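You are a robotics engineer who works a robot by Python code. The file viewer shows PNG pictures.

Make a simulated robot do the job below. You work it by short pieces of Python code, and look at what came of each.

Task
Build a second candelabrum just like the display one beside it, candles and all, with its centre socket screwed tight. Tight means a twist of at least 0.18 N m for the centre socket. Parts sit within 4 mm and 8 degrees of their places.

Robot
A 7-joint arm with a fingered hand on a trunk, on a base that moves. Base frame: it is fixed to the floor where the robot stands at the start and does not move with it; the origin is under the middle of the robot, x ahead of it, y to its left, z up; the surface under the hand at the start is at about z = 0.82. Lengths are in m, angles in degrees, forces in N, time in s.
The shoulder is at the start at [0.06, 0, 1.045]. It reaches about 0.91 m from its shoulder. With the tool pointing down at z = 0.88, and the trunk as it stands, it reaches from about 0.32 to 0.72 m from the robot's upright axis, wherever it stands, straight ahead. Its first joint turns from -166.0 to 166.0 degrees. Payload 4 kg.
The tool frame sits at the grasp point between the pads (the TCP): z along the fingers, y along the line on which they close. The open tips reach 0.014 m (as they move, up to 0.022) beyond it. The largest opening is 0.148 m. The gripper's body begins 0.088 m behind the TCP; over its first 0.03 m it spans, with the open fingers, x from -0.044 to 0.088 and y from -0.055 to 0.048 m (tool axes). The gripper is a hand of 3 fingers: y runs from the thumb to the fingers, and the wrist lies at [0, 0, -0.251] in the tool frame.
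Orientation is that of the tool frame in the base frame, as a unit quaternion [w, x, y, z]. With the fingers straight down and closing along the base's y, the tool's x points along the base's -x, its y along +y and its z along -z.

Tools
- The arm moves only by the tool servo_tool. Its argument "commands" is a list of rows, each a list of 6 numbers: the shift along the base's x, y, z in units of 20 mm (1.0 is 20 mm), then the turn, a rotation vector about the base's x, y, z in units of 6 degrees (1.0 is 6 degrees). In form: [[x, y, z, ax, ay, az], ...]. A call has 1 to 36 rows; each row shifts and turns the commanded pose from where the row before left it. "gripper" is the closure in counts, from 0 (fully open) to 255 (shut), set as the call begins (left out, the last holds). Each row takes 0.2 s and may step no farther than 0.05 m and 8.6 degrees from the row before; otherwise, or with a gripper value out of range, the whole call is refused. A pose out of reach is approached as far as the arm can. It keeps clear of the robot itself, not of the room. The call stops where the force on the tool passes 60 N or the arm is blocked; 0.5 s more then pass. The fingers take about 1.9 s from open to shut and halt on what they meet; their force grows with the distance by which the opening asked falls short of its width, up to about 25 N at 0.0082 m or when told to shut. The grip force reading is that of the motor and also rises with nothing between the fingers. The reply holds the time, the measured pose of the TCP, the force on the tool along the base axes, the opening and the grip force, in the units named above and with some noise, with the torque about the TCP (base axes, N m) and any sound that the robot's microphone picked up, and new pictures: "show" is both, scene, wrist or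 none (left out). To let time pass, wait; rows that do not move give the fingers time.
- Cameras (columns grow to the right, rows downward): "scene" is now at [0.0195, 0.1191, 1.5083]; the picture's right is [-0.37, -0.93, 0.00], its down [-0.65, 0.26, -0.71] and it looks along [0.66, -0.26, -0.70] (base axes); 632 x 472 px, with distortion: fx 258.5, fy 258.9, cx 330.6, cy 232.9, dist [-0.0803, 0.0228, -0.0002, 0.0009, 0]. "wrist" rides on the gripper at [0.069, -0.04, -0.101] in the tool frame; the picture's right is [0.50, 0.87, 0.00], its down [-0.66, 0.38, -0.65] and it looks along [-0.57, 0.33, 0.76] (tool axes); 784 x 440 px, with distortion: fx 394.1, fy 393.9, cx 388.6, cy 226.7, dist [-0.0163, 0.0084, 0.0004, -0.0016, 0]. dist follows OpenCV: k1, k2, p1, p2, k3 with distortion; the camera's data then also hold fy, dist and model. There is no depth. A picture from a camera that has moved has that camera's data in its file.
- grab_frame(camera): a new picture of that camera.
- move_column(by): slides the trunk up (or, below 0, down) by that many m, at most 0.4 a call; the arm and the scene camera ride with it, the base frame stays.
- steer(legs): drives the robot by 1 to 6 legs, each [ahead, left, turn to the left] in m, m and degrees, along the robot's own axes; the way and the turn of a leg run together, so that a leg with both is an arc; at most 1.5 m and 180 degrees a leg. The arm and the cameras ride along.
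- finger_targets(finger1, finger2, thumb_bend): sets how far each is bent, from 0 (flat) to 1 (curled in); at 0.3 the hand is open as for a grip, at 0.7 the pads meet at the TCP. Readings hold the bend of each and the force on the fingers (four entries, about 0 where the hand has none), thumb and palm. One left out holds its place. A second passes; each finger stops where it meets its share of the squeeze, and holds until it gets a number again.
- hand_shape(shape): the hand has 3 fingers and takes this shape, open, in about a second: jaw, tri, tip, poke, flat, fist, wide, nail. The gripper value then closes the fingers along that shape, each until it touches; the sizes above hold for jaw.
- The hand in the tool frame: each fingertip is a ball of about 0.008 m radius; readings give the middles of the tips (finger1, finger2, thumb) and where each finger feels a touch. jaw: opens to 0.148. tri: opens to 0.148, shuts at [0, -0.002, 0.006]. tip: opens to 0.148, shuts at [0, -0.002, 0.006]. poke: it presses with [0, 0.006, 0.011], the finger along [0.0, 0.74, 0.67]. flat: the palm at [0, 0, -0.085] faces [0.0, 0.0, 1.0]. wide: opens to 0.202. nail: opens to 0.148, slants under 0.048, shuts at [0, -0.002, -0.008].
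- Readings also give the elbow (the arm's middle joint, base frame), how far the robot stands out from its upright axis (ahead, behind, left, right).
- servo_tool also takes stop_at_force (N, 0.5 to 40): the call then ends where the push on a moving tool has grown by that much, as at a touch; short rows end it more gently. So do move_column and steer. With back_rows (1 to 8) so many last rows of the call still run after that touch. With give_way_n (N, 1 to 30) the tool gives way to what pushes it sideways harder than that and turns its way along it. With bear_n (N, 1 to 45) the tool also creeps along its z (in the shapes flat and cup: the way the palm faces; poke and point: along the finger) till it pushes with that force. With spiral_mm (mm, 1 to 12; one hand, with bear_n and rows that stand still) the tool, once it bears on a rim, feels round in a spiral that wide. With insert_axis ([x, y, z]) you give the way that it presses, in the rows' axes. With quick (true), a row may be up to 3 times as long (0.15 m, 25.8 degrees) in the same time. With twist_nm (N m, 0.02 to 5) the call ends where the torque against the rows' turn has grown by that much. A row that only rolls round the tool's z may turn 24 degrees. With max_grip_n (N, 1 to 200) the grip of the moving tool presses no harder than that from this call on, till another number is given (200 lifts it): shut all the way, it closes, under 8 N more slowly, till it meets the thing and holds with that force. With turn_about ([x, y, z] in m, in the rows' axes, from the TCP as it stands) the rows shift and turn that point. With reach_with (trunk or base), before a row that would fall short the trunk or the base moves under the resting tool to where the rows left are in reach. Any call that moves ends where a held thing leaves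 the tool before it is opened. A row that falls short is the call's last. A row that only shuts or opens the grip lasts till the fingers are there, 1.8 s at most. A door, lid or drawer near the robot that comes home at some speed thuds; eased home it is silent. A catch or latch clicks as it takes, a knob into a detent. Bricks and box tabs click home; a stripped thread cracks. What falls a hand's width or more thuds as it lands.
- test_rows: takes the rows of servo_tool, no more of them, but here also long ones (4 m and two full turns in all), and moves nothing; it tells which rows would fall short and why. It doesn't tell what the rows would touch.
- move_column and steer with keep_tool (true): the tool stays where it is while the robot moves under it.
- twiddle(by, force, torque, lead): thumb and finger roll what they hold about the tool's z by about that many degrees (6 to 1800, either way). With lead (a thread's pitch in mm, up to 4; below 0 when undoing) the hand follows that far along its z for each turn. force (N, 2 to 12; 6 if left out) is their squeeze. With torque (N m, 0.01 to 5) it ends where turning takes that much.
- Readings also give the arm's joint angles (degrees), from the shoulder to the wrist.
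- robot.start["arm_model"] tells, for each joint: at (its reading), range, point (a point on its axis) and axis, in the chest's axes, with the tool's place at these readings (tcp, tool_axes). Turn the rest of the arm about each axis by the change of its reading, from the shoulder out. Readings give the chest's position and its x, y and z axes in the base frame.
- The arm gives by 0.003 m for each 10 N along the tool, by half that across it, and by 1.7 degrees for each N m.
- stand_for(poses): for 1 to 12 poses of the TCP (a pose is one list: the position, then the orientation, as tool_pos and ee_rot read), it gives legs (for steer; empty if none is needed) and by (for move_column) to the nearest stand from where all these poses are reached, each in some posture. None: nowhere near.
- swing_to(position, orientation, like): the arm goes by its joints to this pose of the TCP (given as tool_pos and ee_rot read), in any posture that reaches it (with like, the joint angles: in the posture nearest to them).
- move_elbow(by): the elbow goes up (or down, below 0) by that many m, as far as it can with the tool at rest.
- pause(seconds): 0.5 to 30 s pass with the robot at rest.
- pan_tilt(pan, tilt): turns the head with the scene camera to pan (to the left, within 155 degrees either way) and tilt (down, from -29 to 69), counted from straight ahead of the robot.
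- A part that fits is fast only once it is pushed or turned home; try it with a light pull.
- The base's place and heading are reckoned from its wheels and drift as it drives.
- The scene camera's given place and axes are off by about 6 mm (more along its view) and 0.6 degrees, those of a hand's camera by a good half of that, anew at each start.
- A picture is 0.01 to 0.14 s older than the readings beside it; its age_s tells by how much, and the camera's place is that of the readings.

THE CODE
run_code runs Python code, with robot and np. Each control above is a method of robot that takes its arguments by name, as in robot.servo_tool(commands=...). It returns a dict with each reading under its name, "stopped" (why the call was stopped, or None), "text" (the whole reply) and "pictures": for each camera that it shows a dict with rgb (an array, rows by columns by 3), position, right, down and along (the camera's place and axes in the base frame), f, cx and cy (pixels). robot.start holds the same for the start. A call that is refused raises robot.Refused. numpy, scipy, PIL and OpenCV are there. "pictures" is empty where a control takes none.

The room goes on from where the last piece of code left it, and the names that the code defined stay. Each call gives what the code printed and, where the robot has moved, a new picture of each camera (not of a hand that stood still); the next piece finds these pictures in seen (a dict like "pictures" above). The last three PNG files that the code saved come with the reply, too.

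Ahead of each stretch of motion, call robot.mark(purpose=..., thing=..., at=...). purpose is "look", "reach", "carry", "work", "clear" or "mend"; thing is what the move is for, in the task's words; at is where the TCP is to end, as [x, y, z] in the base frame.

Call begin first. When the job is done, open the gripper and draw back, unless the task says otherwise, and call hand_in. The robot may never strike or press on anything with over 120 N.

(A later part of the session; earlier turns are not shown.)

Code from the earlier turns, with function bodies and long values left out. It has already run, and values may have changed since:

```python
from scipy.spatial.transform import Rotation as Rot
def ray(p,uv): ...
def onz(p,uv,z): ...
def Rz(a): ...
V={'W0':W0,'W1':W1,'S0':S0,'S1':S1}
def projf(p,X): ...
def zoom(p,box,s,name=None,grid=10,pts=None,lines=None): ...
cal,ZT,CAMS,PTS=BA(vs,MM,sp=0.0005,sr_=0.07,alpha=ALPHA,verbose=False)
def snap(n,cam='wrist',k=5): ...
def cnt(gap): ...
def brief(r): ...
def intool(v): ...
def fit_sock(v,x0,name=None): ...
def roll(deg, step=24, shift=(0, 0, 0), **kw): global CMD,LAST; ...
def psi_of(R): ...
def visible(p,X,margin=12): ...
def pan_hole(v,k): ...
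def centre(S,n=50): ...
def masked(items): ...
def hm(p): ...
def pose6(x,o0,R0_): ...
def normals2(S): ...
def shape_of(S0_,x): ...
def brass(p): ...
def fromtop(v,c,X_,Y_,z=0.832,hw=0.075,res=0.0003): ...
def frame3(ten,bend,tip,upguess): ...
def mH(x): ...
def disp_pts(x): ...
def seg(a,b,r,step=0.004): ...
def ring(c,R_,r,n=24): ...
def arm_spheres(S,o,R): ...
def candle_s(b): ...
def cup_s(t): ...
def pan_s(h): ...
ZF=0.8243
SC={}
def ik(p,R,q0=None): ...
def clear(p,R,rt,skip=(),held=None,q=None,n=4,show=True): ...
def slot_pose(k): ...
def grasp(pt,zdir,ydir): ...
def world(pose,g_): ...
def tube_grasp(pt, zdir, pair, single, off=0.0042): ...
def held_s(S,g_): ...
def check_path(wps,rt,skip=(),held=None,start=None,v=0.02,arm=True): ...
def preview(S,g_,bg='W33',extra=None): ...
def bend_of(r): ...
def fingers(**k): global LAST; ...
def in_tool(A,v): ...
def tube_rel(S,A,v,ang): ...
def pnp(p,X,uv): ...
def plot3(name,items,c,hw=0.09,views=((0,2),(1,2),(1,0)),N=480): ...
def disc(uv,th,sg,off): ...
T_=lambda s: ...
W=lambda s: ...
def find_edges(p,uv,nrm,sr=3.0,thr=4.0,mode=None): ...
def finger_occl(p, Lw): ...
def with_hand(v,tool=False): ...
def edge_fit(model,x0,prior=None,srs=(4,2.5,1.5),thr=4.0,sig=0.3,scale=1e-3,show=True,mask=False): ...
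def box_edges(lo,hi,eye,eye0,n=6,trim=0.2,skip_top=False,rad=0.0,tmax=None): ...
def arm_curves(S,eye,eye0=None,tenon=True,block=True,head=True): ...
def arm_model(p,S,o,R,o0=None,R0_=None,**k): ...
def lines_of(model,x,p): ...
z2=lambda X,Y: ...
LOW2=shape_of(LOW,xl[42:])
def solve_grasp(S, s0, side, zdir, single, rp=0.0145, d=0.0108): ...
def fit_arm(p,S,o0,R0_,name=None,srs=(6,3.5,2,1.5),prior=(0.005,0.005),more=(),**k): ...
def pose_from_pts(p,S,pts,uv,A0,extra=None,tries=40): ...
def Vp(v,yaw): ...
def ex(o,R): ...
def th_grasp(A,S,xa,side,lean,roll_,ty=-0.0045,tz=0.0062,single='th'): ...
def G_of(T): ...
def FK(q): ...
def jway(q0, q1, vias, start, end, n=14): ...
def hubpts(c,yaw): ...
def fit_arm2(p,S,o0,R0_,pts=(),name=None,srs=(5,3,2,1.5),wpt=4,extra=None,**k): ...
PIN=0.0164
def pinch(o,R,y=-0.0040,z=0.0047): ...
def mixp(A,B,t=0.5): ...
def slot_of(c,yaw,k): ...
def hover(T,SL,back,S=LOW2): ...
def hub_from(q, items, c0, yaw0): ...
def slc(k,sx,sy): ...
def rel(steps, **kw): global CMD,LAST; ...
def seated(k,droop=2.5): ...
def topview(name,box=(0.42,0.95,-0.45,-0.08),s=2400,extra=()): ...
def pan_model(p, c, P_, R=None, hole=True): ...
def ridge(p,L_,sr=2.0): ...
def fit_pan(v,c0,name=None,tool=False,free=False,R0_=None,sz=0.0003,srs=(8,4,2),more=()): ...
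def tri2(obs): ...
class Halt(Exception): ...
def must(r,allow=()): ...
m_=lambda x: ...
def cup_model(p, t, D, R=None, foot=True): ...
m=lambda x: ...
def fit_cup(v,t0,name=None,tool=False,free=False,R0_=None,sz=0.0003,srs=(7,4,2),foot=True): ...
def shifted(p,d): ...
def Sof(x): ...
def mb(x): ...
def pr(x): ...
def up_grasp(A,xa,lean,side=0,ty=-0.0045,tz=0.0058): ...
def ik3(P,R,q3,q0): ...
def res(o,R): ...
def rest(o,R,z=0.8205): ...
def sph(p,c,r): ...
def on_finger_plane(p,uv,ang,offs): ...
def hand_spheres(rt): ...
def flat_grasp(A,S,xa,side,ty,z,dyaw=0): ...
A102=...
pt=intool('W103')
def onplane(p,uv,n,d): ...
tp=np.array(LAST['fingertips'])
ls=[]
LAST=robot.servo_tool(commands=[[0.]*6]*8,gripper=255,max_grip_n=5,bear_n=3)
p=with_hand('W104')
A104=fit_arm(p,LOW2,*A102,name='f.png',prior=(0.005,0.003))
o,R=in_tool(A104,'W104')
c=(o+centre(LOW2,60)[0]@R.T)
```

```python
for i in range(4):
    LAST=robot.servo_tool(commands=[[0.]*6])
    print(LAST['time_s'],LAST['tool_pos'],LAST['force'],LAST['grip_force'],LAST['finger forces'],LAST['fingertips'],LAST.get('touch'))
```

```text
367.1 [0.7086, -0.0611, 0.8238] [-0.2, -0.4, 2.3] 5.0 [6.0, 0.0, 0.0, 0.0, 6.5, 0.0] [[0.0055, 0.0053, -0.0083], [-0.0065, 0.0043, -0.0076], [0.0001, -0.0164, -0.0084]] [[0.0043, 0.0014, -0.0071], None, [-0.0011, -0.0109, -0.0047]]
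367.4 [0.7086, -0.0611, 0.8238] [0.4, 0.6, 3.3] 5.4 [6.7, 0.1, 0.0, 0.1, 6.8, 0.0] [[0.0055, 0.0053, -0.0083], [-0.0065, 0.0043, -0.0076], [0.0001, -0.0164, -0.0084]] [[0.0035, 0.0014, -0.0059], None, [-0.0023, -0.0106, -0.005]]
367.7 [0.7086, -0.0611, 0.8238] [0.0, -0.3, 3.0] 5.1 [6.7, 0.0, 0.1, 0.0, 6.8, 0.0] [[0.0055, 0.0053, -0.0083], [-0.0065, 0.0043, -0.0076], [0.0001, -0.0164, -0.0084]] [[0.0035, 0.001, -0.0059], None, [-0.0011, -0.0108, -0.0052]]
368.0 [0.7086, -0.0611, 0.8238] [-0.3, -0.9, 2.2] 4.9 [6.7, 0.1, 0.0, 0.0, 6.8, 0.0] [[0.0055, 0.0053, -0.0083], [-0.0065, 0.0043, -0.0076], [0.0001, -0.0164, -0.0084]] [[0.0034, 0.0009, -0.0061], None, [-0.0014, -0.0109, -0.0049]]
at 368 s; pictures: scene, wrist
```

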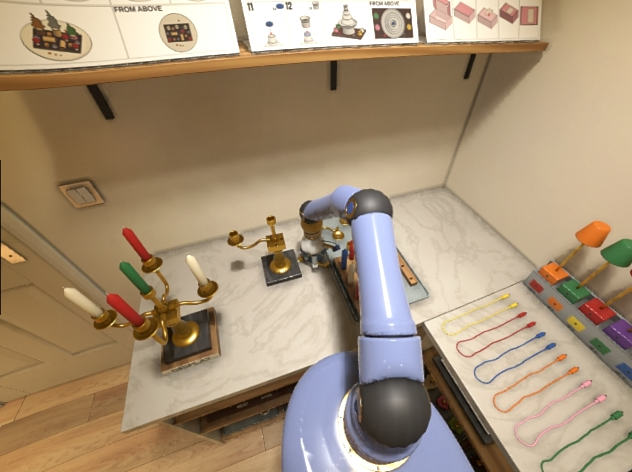

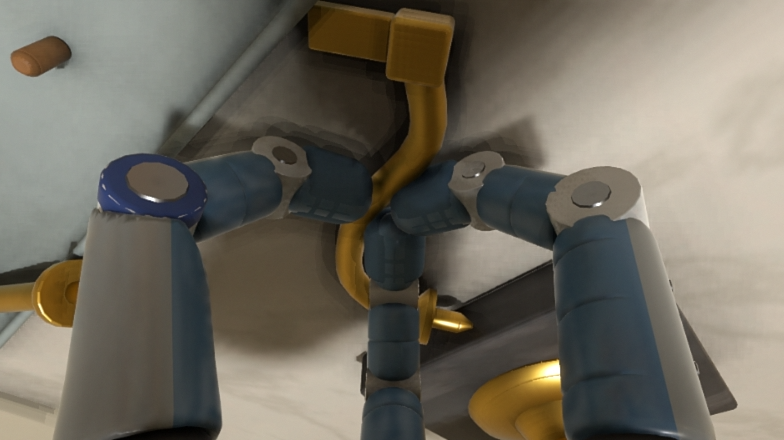

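```python
LAST=robot.servo_tool(commands=[[0.]*6]*7,gripper=cnt(0.018),bear_n=3);print(LAST['text'])
CMD=None
snap('W105');print(V['W105']['tcp'])
p=with_hand('W105')
A105=fit_arm(p,LOW2,*A104,name='f.png',prior=(0.005,0.003))
tube_rel(LOW2,A105,'W105',-90)
```

```text
time_s: 370.4
tool_pos: [0.7068, -0.061, 0.8213]
ee_rot: [0.001, -0.139, 0.99, 0.001]
force: [-2.1, -1.8, 1.1]
mean force: [-0.94, -0.67, 1.39]
wrist_torque: [0.05, -0.1, 0.06]
finger_gap: 0.0185
grip_force: 0.1
shape: nail
bend: [0.71, 0.71, 0.58]
finger forces: [0.1, 2.9, 0.0, 0.1, 0.8, 0.1]
fingertips: [[0.0137, 0.0087, -0.0077], [-0.0134, 0.0083, -0.0087], [0.0001, -0.0166, -0.0079]]
touch: [-, [-0.0408, 0.0188, -0.0102], [0.0001, -0.0098, -0.0074]]
joint angles: [22.3, 64.4, 27.1, 75.0, -33.2, 48.4, -92.3]
elbow: [0.4464, -0.1053, 1.261]
joints allow a turn about the tool's z of: [320.0, -90.0]
trunk travel left (down, up): [-0.581, 0.009]
robot x, y, heading: [0.0826, 0.0024, -0.3]
stands out: [0.675, 0.323, 0.312, 0.261]
chest position: [0.0867, -0.0005, 1.1458]
chest axes: [[1.0, 0.0006, 0.0002], [-0.0006, 1.0, 0.0001], [-0.0002, -0.0001, 1.0]]
head pan, tilt: [-21.8, 44.7]
[ 0.7072 -0.0612  0.8207]
  arm fit: shift mm [0.36 1.66 0.2 ] turn [ 0.2   0.22 -0.44] med px 0.24 sd [0.02 0.03 0.1 ] [0.09 0.15 0.02]
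   tube at [  5.9 -13.7  -5.4]
   tube at [ 6.  -0.1 -6.2]
   tube at [ 4.  13.6 -7.5]
at 370 s; pictures: scene, wrist, f.png
```

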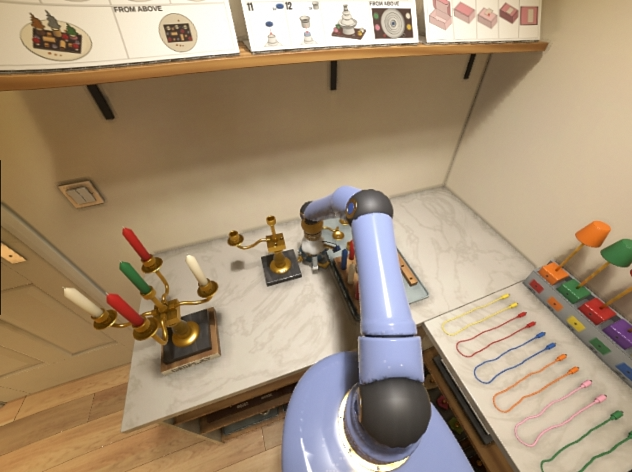

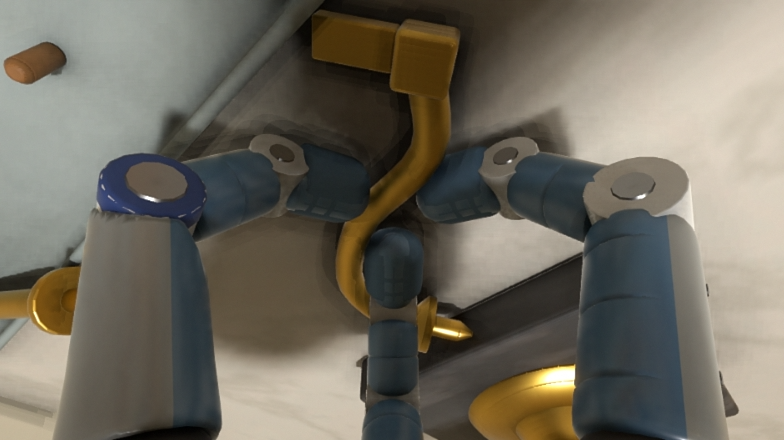

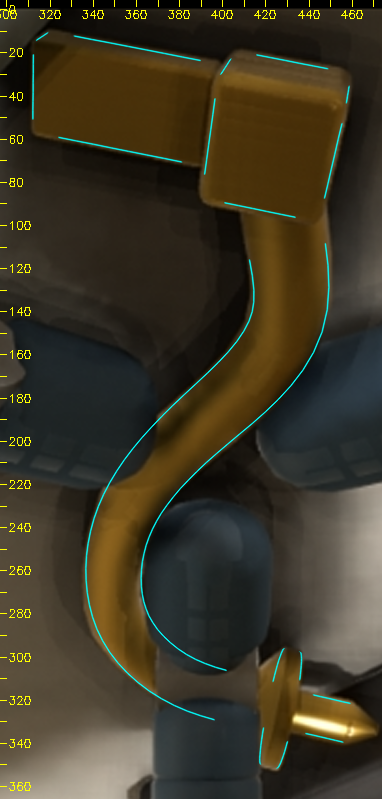

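```python
LAST=robot.servo_tool(commands=[[0.]*6]*6,gripper=cnt(0.0142),bear_n=3)
print(LAST['time_s'],LAST['stopped'],LAST['tool_pos'],LAST['force'],LAST.get('mean force'),LAST['grip_force'],LAST['finger forces'],LAST['fingertips'],LAST.get('touch'))
CMD=None
snap('W106');print(V['W106']['tcp'])
p=with_hand('W106')
A106=fit_arm(p,LOW2,*A105,name='f.png',prior=(0.005,0.003))
tube_rel(LOW2,A106,'W106',-90)
```

```text
372.1 None [0.707, -0.0615, 0.819] [0.8, -2.3, 2.3] [-0.21, -1.98, 2.49] 5.2 [1.7, 0.5, 0.0, 0.1, 5.2, 0.0] [[0.0093, 0.0071, -0.0101], [-0.0095, 0.0064, -0.0112], [-0.0004, -0.016, -0.0094]] [[0.0108, 0.001, -0.0089], [-0.0109, -0.0013, -0.0071], [0.0, -0.0113, -0.007]]
[ 0.7068 -0.0619  0.8189]
  arm fit: shift mm [-1.05 -0.35 -0.58] turn [-0.12 -0.1  -0.1 ] med px 0.26 sd [0.02 0.03 0.1 ] [0.09 0.14 0.02]
   tube at [  5.4 -13.6  -6.6]
   tube at [ 5.6 -0.1 -7.4]
   tube at [ 3.6 13.6 -8.6]
at 372 s; pictures: scene, wrist, f.png
```

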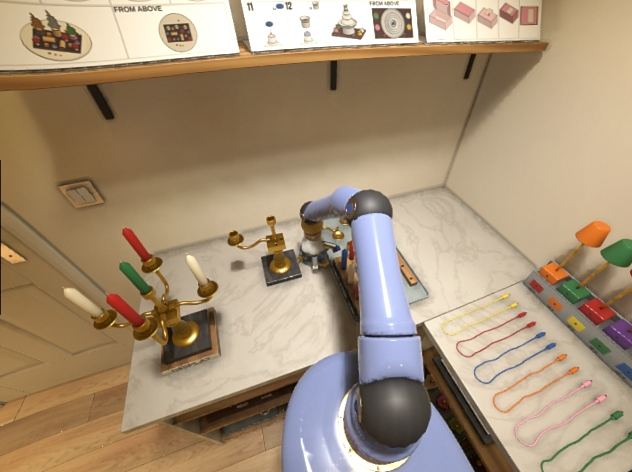

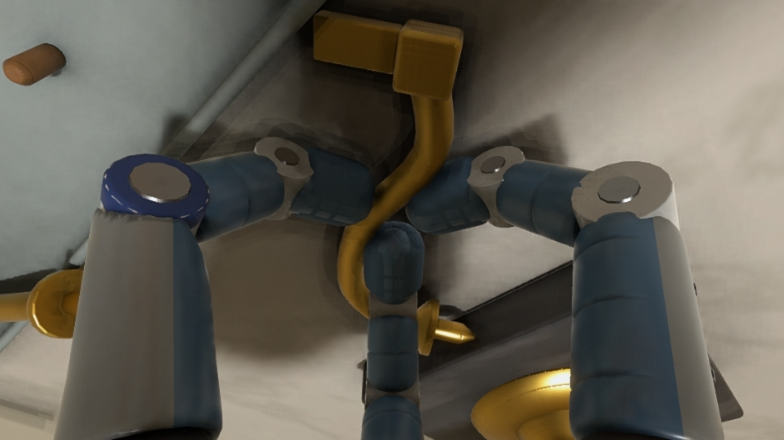

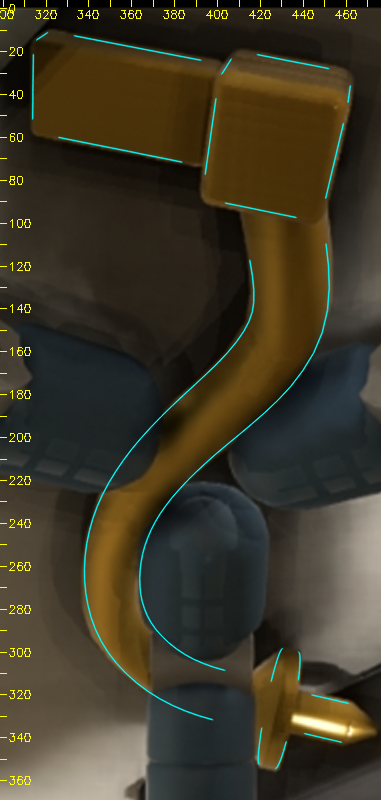

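```python
print(list(SC.keys()))
p=CAMS['W106']
zoom(p,(130,0,470,180),5,'z.png')
S=LOW2
for nm,a in (('tenon tip a',(-S['tx'],0,-S['tz'])),('tenon tip b',(S['tx'],0,-S['tz'])),('pin tip',(S['L'],0,S['H']+PIN)),('plate',(S['L'],0,S['H'])),('block top',(0,0,S['bz']))):
    print(nm,A106[0]+A106[1]@a)
for k in SC:
    if 'rim' in k or 'tray' in k or 'base' in k: print(k,SC[k].shape,SC[k][:3])
print([k for k in V.keys()][-14:])
```

```text
['white1', 'white2', 'redA', 'redB', 'blue1', 'blue2', 'green', 'cup1', 'cup2', 'cup4', 'pan1', 'pan2', 'pan4', 'low4', 'highL', 'highR', 'rim', 'rack', 'block', 'peg', 'hub', 'socket', 'stem', 'display', 'panL', 'cupL', 'low2', 'base']
tenon tip a [ 0.6796 -0.1155  0.8225]
tenon tip b [ 0.6872 -0.1096  0.8225]
pin tip [ 0.7219 -0.0001  0.8345]
plate [ 0.7319 -0.0128  0.8316]
block top [ 0.6627 -0.0865  0.8284]
rim (526, 4) [[ 0.4075 -0.3825  0.832   0.0025]
 [ 0.4105 -0.3826  0.832   0.0025]
 [ 0.4135 -0.3828  0.832   0.0025]]
base (540, 4) [[0.789  0.1247 0.839  0.002 ]
 [0.7861 0.1249 0.839  0.002 ]
 [0.7833 0.125  0.839  0.002 ]]
['S93', 'W94', 'S94', 'W95', 'W96', 'W97', 'W98', 'W99', 'W101', 'W102', 'W103', 'W104', 'W105', 'W106']
at 372 s; pictures: z.png
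```

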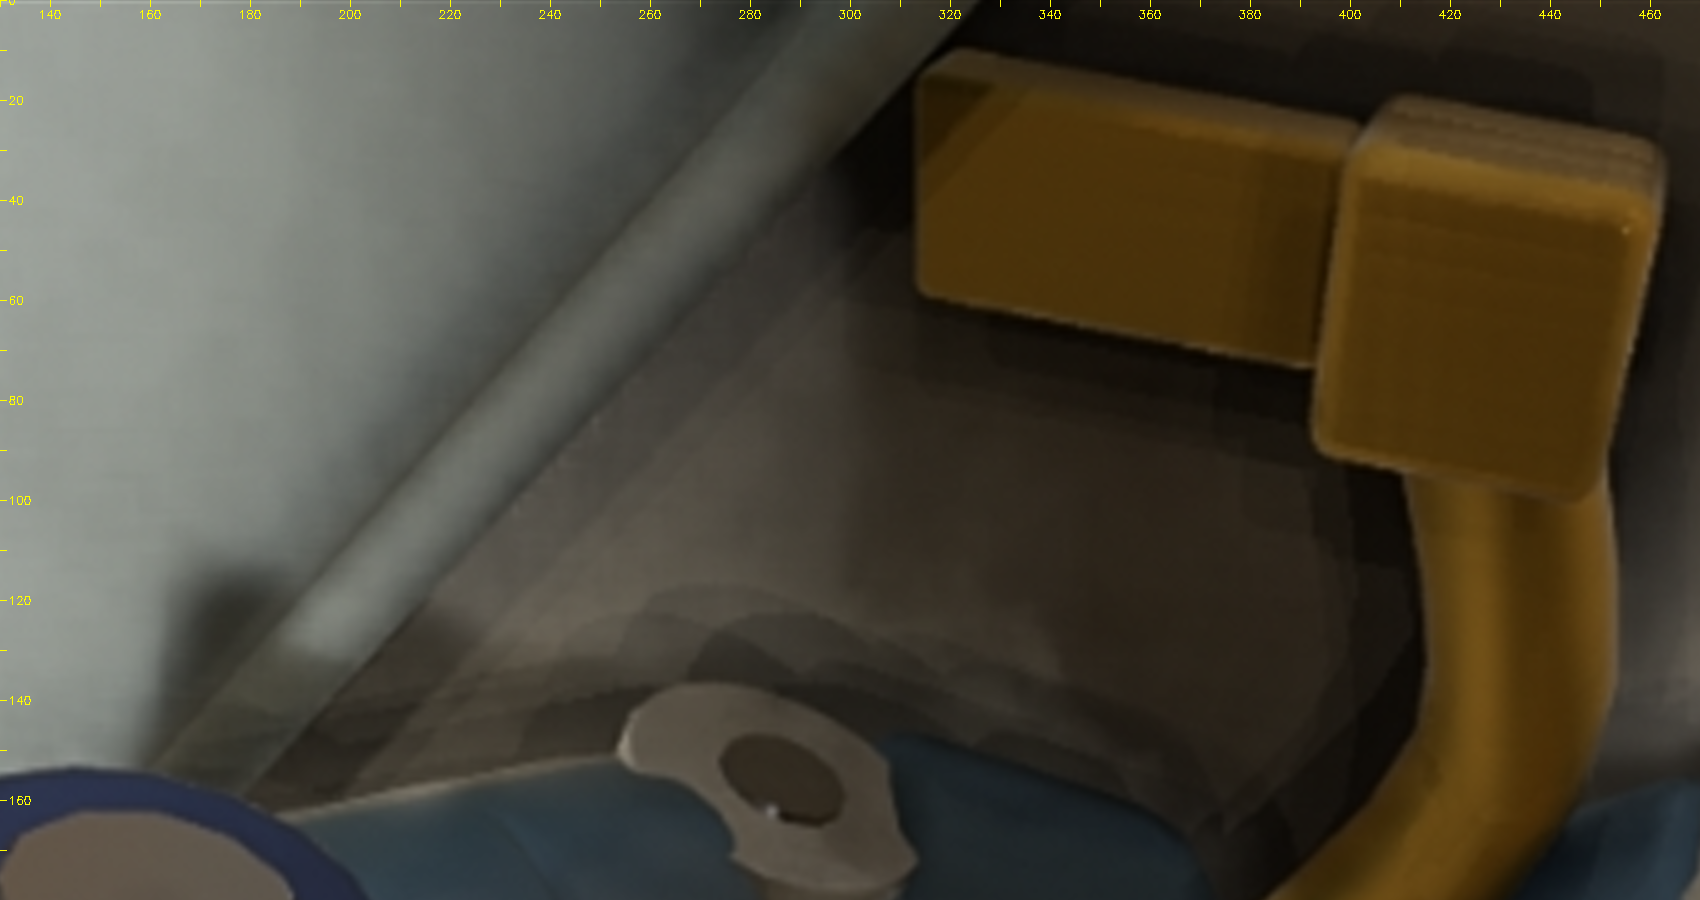

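```python
p=CAMS['W106']
ra=[onz(p,uv,0.832) for uv in ((306,0),(246,66),(180,143))];print(np.array(ra))
def show(r=None):
    r=r or LAST
    print('t',r['time_s'],r['stopped'],'z',r['tool_pos'][2],'F',r['force'],'gap',r['finger_gap'],'grip',r['grip_force'],r['finger forces'],'\n    tips',(np.array(r['fingertips'])*1e3).round(1).tolist(),'\n    touch',[None if t is None else (np.array(t)*1e3).round(1).tolist() for t in (r.get('touch') or [])])
LAST=robot.servo_tool(commands=[[0.]*6]*4,gripper=255,max_grip_n=6,bear_n=3);show();must(LAST)
LAST=robot.servo_tool(commands=[[0,0,0.2,0,0,0],[0,0,0.3,0,0,0]]);show()
CMD=None
snap('W107');print(V['W107']['tcp'])
p=with_hand('W107')
A107=fit_arm(p,LOW2,A106[0]+[0,0,0.004],A106[1],name='f.png',prior=(0.005,0.01),srs=(12,8,5,3.5,2,1.5))
print(A107[0],A107[1].round(2))
tube_rel(LOW2,A107,'W107',-90)
```

```text
[[ 0.677  -0.119   0.832 ]
 [ 0.6974 -0.1202  0.832 ]
 [ 0.7269 -0.1212  0.832 ]]
t 373.1 None z 0.8192 F [0.6, -2.5, 2.8] gap 0.0142 grip 6.7 [2.7, 1.1, 0.1, 0.1, 8.5, 0.0] 
    tips [[8.7, 6.7, -9.9], [-8.9, 6.0, -10.7], [0.0, -14.7, -9.1]] 
    touch [[10.3, 1.4, -9.4], [-5.7, -1.2, -7.4], [-0.5, -10.7, -5.9]]
t 374.0 None z 0.8273 F [0.1, -2.0, -1.1] gap 0.0127 grip 5.5 [1.7, 0.5, 0.0, 0.0, 4.0, 0.0] 
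    tips [[9.7, 6.9, -9.6], [-8.9, 6.0, -10.7], [-0.5, -16.0, -8.5]] 
    touch [[7.7, -0.3, -3.2], [-6.7, -1.0, -3.2], [-3.4, -10.1, -1.7]]
[ 0.7071 -0.0612  0.8275]
  arm fit: shift mm [-1.08  0.77  2.69] turn [-2.66  2.54 -1.03] med px 0.23 sd [0.02 0.03 0.11] [0.09 0.15 0.02]
[ 0.6698 -0.096   0.8328] [[ 0.79 -0.15 -0.59]
 [ 0.61  0.1   0.79]
 [-0.06 -0.98  0.17]]
   tube at [  5.9 -13.6  -0.8]
   tube at [ 6.2 -0.1 -2.3]
   tube at [ 3.9 13.4 -4.2]
at 374 s; pictures: scene, wrist, f.png
```

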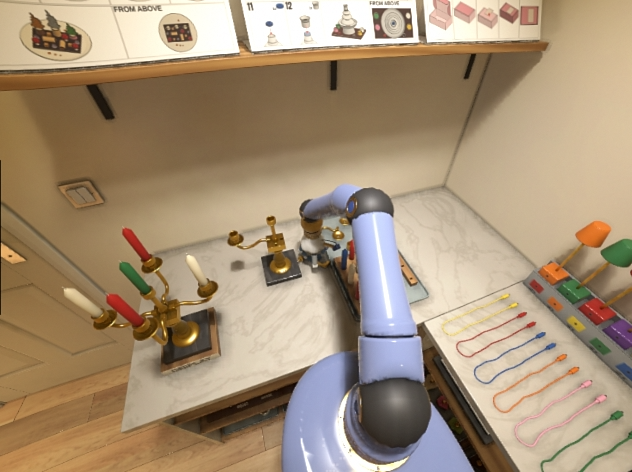

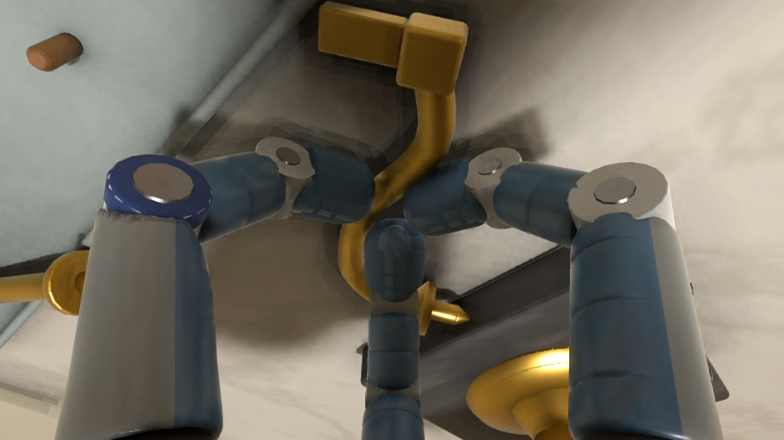

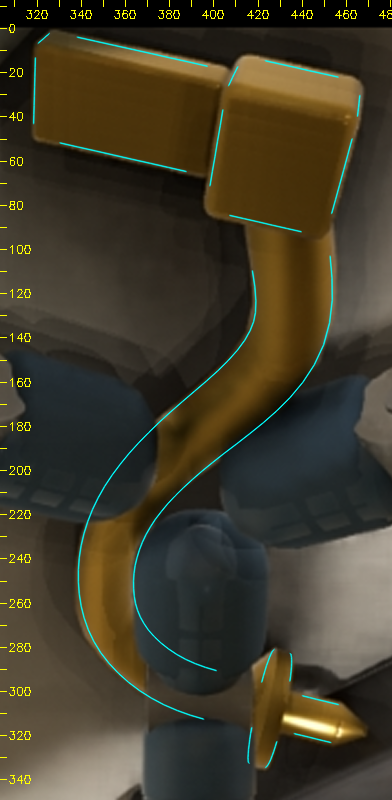

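```python
LAST=robot.servo_tool(commands=[[0,0,0.2,0,0,0],[0,0,0.2,0,0,0]]);show()
CMD=None
snap('W108');print(V['W108']['tcp'])
p=with_hand('W108')
T107=in_tool(A107,'W107')
A108=fit_arm(p,LOW2,V['W108']['tcp']+V['W108']['R']@T107[0],V['W108']['R']@T107[1],name='f.png',prior=(0.005,0.01),srs=(12,8,5,3.5,2,1.5))
print(A108[0],A108[1].round(2))
tube_rel(LOW2,A108,'W108',-90)
def keypts(A,S=LOW2):
    for nm,a in (('tenon tip a',(-S['tx'],0,-S['tz'])),('tenon tip b',(S['tx'],0,-S['tz'])),('pin tip',(S['L'],0,S['H']+PIN)),('plate',(S['L'],0,S['H'])),('block top',(0,0,S['bz']))):
        print('   ',nm,A[0]+A[1]@a)
keypts(A108)
```

```text
t 374.7 None z 0.8354 F [-0.7, -0.5, -0.9] gap 0.0115 grip 3.6 [2.2, 0.8, 0.0, 0.0, 4.4, 0.0] 
    tips [[8.8, 8.0, -10.6], [-8.9, 6.0, -10.7], [0.3, -15.6, -6.9]] 
    touch [[7.8, 0.5, -2.6], [-6.2, -0.8, -3.0], [-3.2, -10.0, -1.1]]
[ 0.7073 -0.0615  0.8353]
  arm fit: shift mm [0.38 0.54 3.04] turn [-5.47  1.82  0.54] med px 0.26 sd [0.02 0.03 0.11] [0.09 0.15 0.02]
[ 0.6704 -0.0959  0.8437] [[ 0.78 -0.18 -0.59]
 [ 0.6   0.    0.8 ]
 [-0.14 -0.98  0.11]]
   tube at [  5.6 -13.5   1. ]
   tube at [ 5.7  0.2 -1.4]
   tube at [ 3.4 13.6 -3.9]
    tenon tip a [ 0.6787 -0.115   0.8422]
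    tenon tip b [ 0.6863 -0.1092  0.8408]
    pin tip [0.7223 0.0002 0.8344]
    plate [ 0.732  -0.0128  0.8326]
    block top [ 0.6624 -0.0852  0.8452]
at 375 s; pictures: scene, wrist, f.png
```

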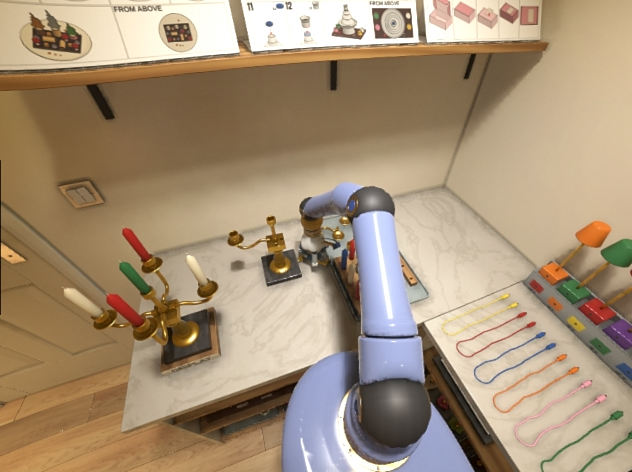

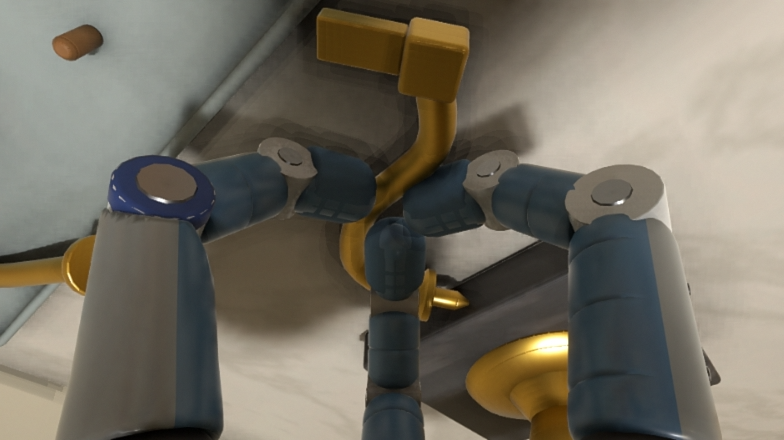

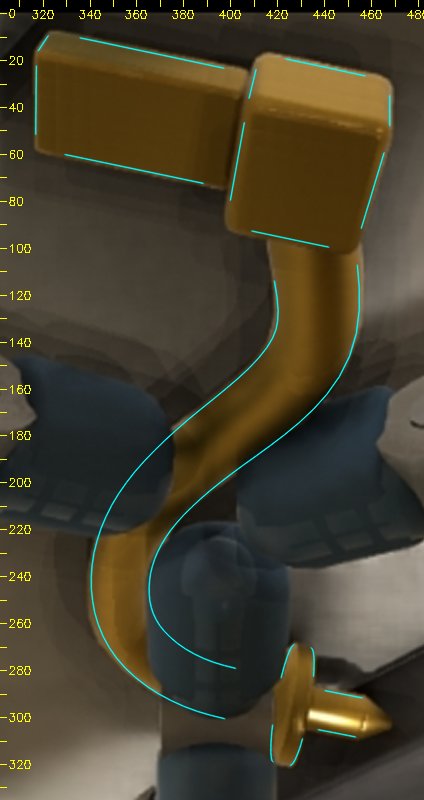

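```python
from scipy.optimize import minimize
def surf_pts(S):
    P=[];Rr=[]
    c,t=centre(S,60)
    P+=list(c);Rr+=[S['r']]*len(c)
    def box(x0,x1,y,z0,z1):
        for yy in (-y,y):
            for x in np.linspace(x0,x1,8):
                for z in np.linspace(z0,z1,14): P.append([x,yy,z]);Rr.append(0)
    box(S['bx0'],S['bx1'],S['by'],0,S['bz']);box(-S['tx'],S['tx'],S['ty'],-S['tz'],0)
    for a in np.linspace(0,2*np.pi,60):
        for dz in (0,-0.002): P.append([S['L']+S['pr']*np.cos(a),S['pr']*np.sin(a),S['H']+dz]);Rr.append(0)
    P.append([S['L'],0,S['H']+PIN-0.005]);Rr.append(S['pinr'])
    return np.array(P,float),np.array(Rr)
SPT,SRD=surf_pts(LOW2);COM=np.array([0.0525,0,0.0071])
def rimy(x): return -0.119-0.045*(x-0.677)
def floor_h(P,r):
    d=P[:,1]-rimy(P[:,0]);h=np.where(d<0,ZF,0.8205)+r;rr=r+0.0025
    return np.where(abs(d)<rr,np.maximum(h,0.832+np.sqrt(np.maximum(0,rr**2-d**2))),h)
def lie(xy,head,pitch,roll):
    R=Rz(head)@Rot.from_rotvec([0,-np.radians(pitch),0]).as_matrix()@Rot.from_rotvec([np.radians(-90+roll),0,0]).as_matrix()
    P=(SPT-COM)@R.T+[xy[0],xy[1],0];z=(floor_h(P,SRD)-P[:,2]).max()
    return np.array([xy[0],xy[1],z])-R@COM,R,z
print(lie((0.707,-0.06),38,0,10)[1].round(2))
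com=A108[0]+A108[1]@COM;print('com',com)
cc,_=centre(LOW2,400)
def heights(A): return [round(float((A[0]+A[1]@cc[np.argmin(abs(cc[:330,0]-x))])[2]-0.8205)*1e3,1) for x in (0.032,0.042,0.052,0.062,0.075)]
for dy in (-0.008,-0.011,-0.014,-0.018,-0.022,-0.028,-0.034,-0.04):
    out=[]
    for roll in range(-36,37,3):
        ps=np.arange(-20,14,0.25);zs=[lie(com[:2]+[0,dy],38,p_,roll)[2] for p_ in ps];i=int(np.argmin(zs));out.append((roll,ps[i],(zs[i]-0.8205)*1e3))
    o=np.array(out);print('dy',dy,o[:,2].round(1))
    for i in range(1,len(o)-1):
        if o[i,2]<=o[i-1,2] and o[i,2]<=o[i+1,2]:
            A=lie(com[:2]+[0,dy],38,o[i,1],o[i,0]);print('     min roll',o[i,0],'pitch',o[i,1],heights(A))
```

```text
[[ 0.79 -0.11 -0.61]
 [ 0.62  0.14  0.78]
 [ 0.   -0.98  0.17]]
com [ 0.7074 -0.0585  0.837 ]
dy -0.008 [16.2 15.5 14.7 14.2 13.6 13.7 13.8 13.8 13.8 13.7 13.7 13.6 13.7 13.8 14.  14.1 14.1 14.3 14.9 15.6 16.3 17.1 17.7 18.4 19. ]
     min roll -24.0 pitch 5.75 [10.7, 14.2, 17.4, 19.8, 21.5]
     min roll -3.0 pitch -2.0 [14.2, 14.2, 14.1, 13.9, 13.5]
dy -0.011 [16.2 15.5 14.7 14.4 14.5 14.4 14.3 14.2 14.1 14.  13.9 13.6 13.8 13.9 14.  14.2 14.3 14.5 15.1 16.  16.8 17.5 18.2 18.8 19.4]
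     min roll -27.0 pitch 5.75 [11.3, 15.1, 18.6, 21.1, 22.9]
     min roll -3.0 pitch -2.25 [14.3, 14.3, 14.2, 13.9, 13.5]
dy -0.014 [16.2 15.9 15.4 15.3 15.2 15.1 14.9 14.7 14.5 14.3 14.1 13.8 13.8 13.8 13.9 14.  13.9 14.1 14.7 15.5 16.3 17.1 17.9 18.8 19.7]
     min roll 0.0 pitch -3.5 [15.0, 14.4, 13.8, 13.2, 12.4]
     min roll 12.0 pitch -9.0 [17.6, 14.7, 12.1, 9.8, 7.6]
dy -0.018 [19.9 19.3 18.5 18.3 18.  17.6 17.3 16.9 16.5 16.1 15.7 15.3 14.8 14.4 14.  13.5 13.5 13.3 14.  14.7 15.5 16.2 16.9 17.7 18.4]
     min roll 15.0 pitch -9.5 [17.3, 14.1, 11.0, 8.5, 6.1]
dy -0.022 [21.7 20.8 19.9 19.5 19.1 18.6 18.  17.5 17.  16.5 16.  15.5 15.  14.6 14.2 13.8 13.3 12.9 13.3 13.9 14.6 15.3 15.9 16.6 17.2]
     min roll 15.0 pitch -9.0 [16.7, 13.5, 10.6, 8.1, 5.9]
dy -0.028 [22.6 21.8 21.  20.5 20.1 19.5 19.  18.3 17.7 17.  16.3 15.7 15.4 15.  14.6 14.4 14.  13.7 13.9 14.3 14.7 15.  15.4 15.8 16.1]
     min roll 15.0 pitch -10.0 [17.8, 14.5, 11.4, 8.7, 6.2]
dy -0.034 [22.6 21.9 21.1 20.7 20.2 19.7 19.2 18.5 17.9 17.3 16.6 15.9 15.4 14.8 14.2 13.7 13.2 12.7 13.  13.3 13.7 14.1 14.5 15.1 15.9]
     min roll 15.0 pitch -8.75 [16.4, 13.3, 10.4, 8.0, 5.8]
dy -0.04 [21.9 21.2 20.4 20.  19.5 19.1 18.5 18.  17.5 16.9 16.4 15.7 15.2 14.6 14.  13.4 12.9 12.4 12.5 12.8 13.  13.6 14.4 15.1 15.9]
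     min roll 15.0 pitch -8.0 [15.8, 12.8, 10.0, 7.7, 5.7]
at 375 s; pictures: none, as the robot has not moved
```

```python
robot.mark(purpose='mend',thing='fallen low arm: prop its tenon on the tray rim',at=[0.707,-0.072,0.833])
ax=np.array([0.79,0.61,0]);w=(-8*ax/2/6)
rows=[[0,-0.25,0.02,0,0,0],[0,-0.275,0,0,0,0],[0,0,-0.03,*w],[0,0,-0.07,*w]]
LAST=robot.servo_tool(commands=[[float(x) for x in r] for r in rows]);show()
CMD=None
snap('W109');print(V['W109']['tcp'])
p=with_hand('W109')
T108=in_tool(A108,'W108')
A109=fit_arm(p,LOW2,V['W109']['tcp']+V['W109']['R']@T108[0],V['W109']['R']@T108[1],name='f.png',prior=(0.005,0.01),srs=(12,8,5,3.5,2,1.5))
print(A109[0],A109[1].round(2))
tube_rel(LOW2,A109,'W109',-90);keypts(A109);print(heights(A109))
```

```text
t 375.7 stopped in row 3: the held thing left the tool; the commanded pose is now the measured one z 0.8365 F [-0.7, 0.8, 1.1] gap 0.0079 grip 4.7 [0.1, 0.0, 0.1, 0.0, 0.1, 0.0] 
    tips [[7.7, 3.0, -10.5], [-8.7, 4.8, -10.4], [0.5, -9.9, -10.7]] 
    touch []
[ 0.7068 -0.0704  0.8359]
  arm fit: shift mm [ 1.13  3.8  -9.06] turn [-1.69 -8.31  4.86] med px 0.27 sd [0.03 0.03 0.12] [0.13 0.22 0.03]
[ 0.6711 -0.1009  0.8353] [[ 0.74 -0.04 -0.67]
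 [ 0.67 -0.04  0.75]
 [-0.05 -1.   -0.  ]]
   tube at [ -2.  -13.7   3.7]
   tube at [-1.1 -0.2  3.1]
   tube at [-2.4 13.6  2.5]
    tenon tip a [ 0.6811 -0.1193  0.8356]
    tenon tip b [ 0.6882 -0.113   0.8351]
    pin tip [ 0.7157 -0.0009  0.8299]
    plate [ 0.7266 -0.0132  0.83  ]
    block top [ 0.6621 -0.0909  0.8352]
[13.1, 12.6, 12.1, 11.6, 10.9]
at 376 s; pictures: scene, wrist, f.png
```

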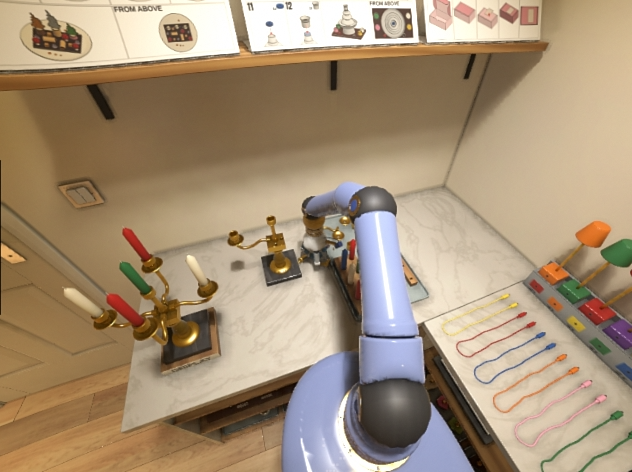

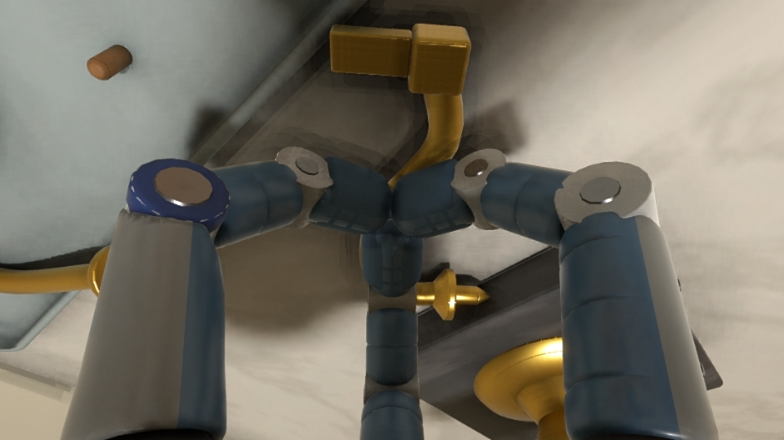

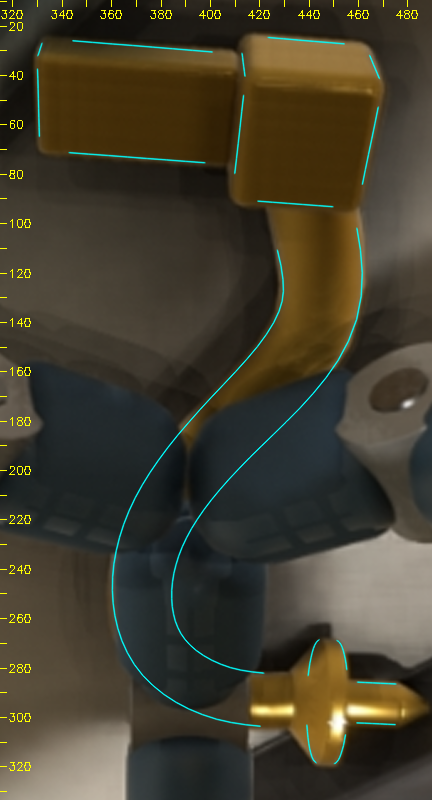

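```python
snap('W110');print(V['W110']['tcp'],V['W110']['R'].round(3))
p=with_hand('W110')
A110=fit_arm(p,LOW2,*A109,name=None,prior=(0.005,0.01))
print(A110[0],A110[1].round(3));keypts(A110);print(heights(A110))
print(np.abs(V['W110']['rgb'].astype(float)-V['W109']['rgb']).mean())
pp=CAMS['W110']
rim=np.array([[x,rimy(x),0.832] for x in np.linspace(0.66,0.75,10)])
a=zoom(pp,(250,0,490,130),6,lines=[projf(pp,rim)],name='z.png')
b=zoom(pp,(400,230,560,360),7,name='z2.png')
print(psi_of(V['W110']['R']))
```

```text
[ 0.7068 -0.0704  0.836 ] [[-0.962 -0.272 -0.003]
 [-0.272  0.962  0.   ]
 [ 0.002  0.001 -1.   ]]
  arm fit: shift mm [-0.16  0.08 -0.07] turn [-0.06 -0.05 -0.06] med px 0.21 sd [0.03 0.03 0.12] [0.12 0.21 0.03]
[ 0.6709 -0.1009  0.8352] [[ 0.745 -0.035 -0.666]
 [ 0.665 -0.038  0.746]
 [-0.052 -0.999 -0.005]]
    tenon tip a [ 0.6809 -0.1193  0.8356]
    tenon tip b [ 0.6881 -0.1129  0.8351]
    pin tip [ 0.7156 -0.0009  0.8298]
    plate [ 0.7265 -0.0132  0.8299]
    block top [ 0.662  -0.0908  0.8351]
[13.0, 12.5, 12.0, 11.5, 10.9]
3.7877763605442176
15.8
at 376 s; pictures: z.png, z2.png
```

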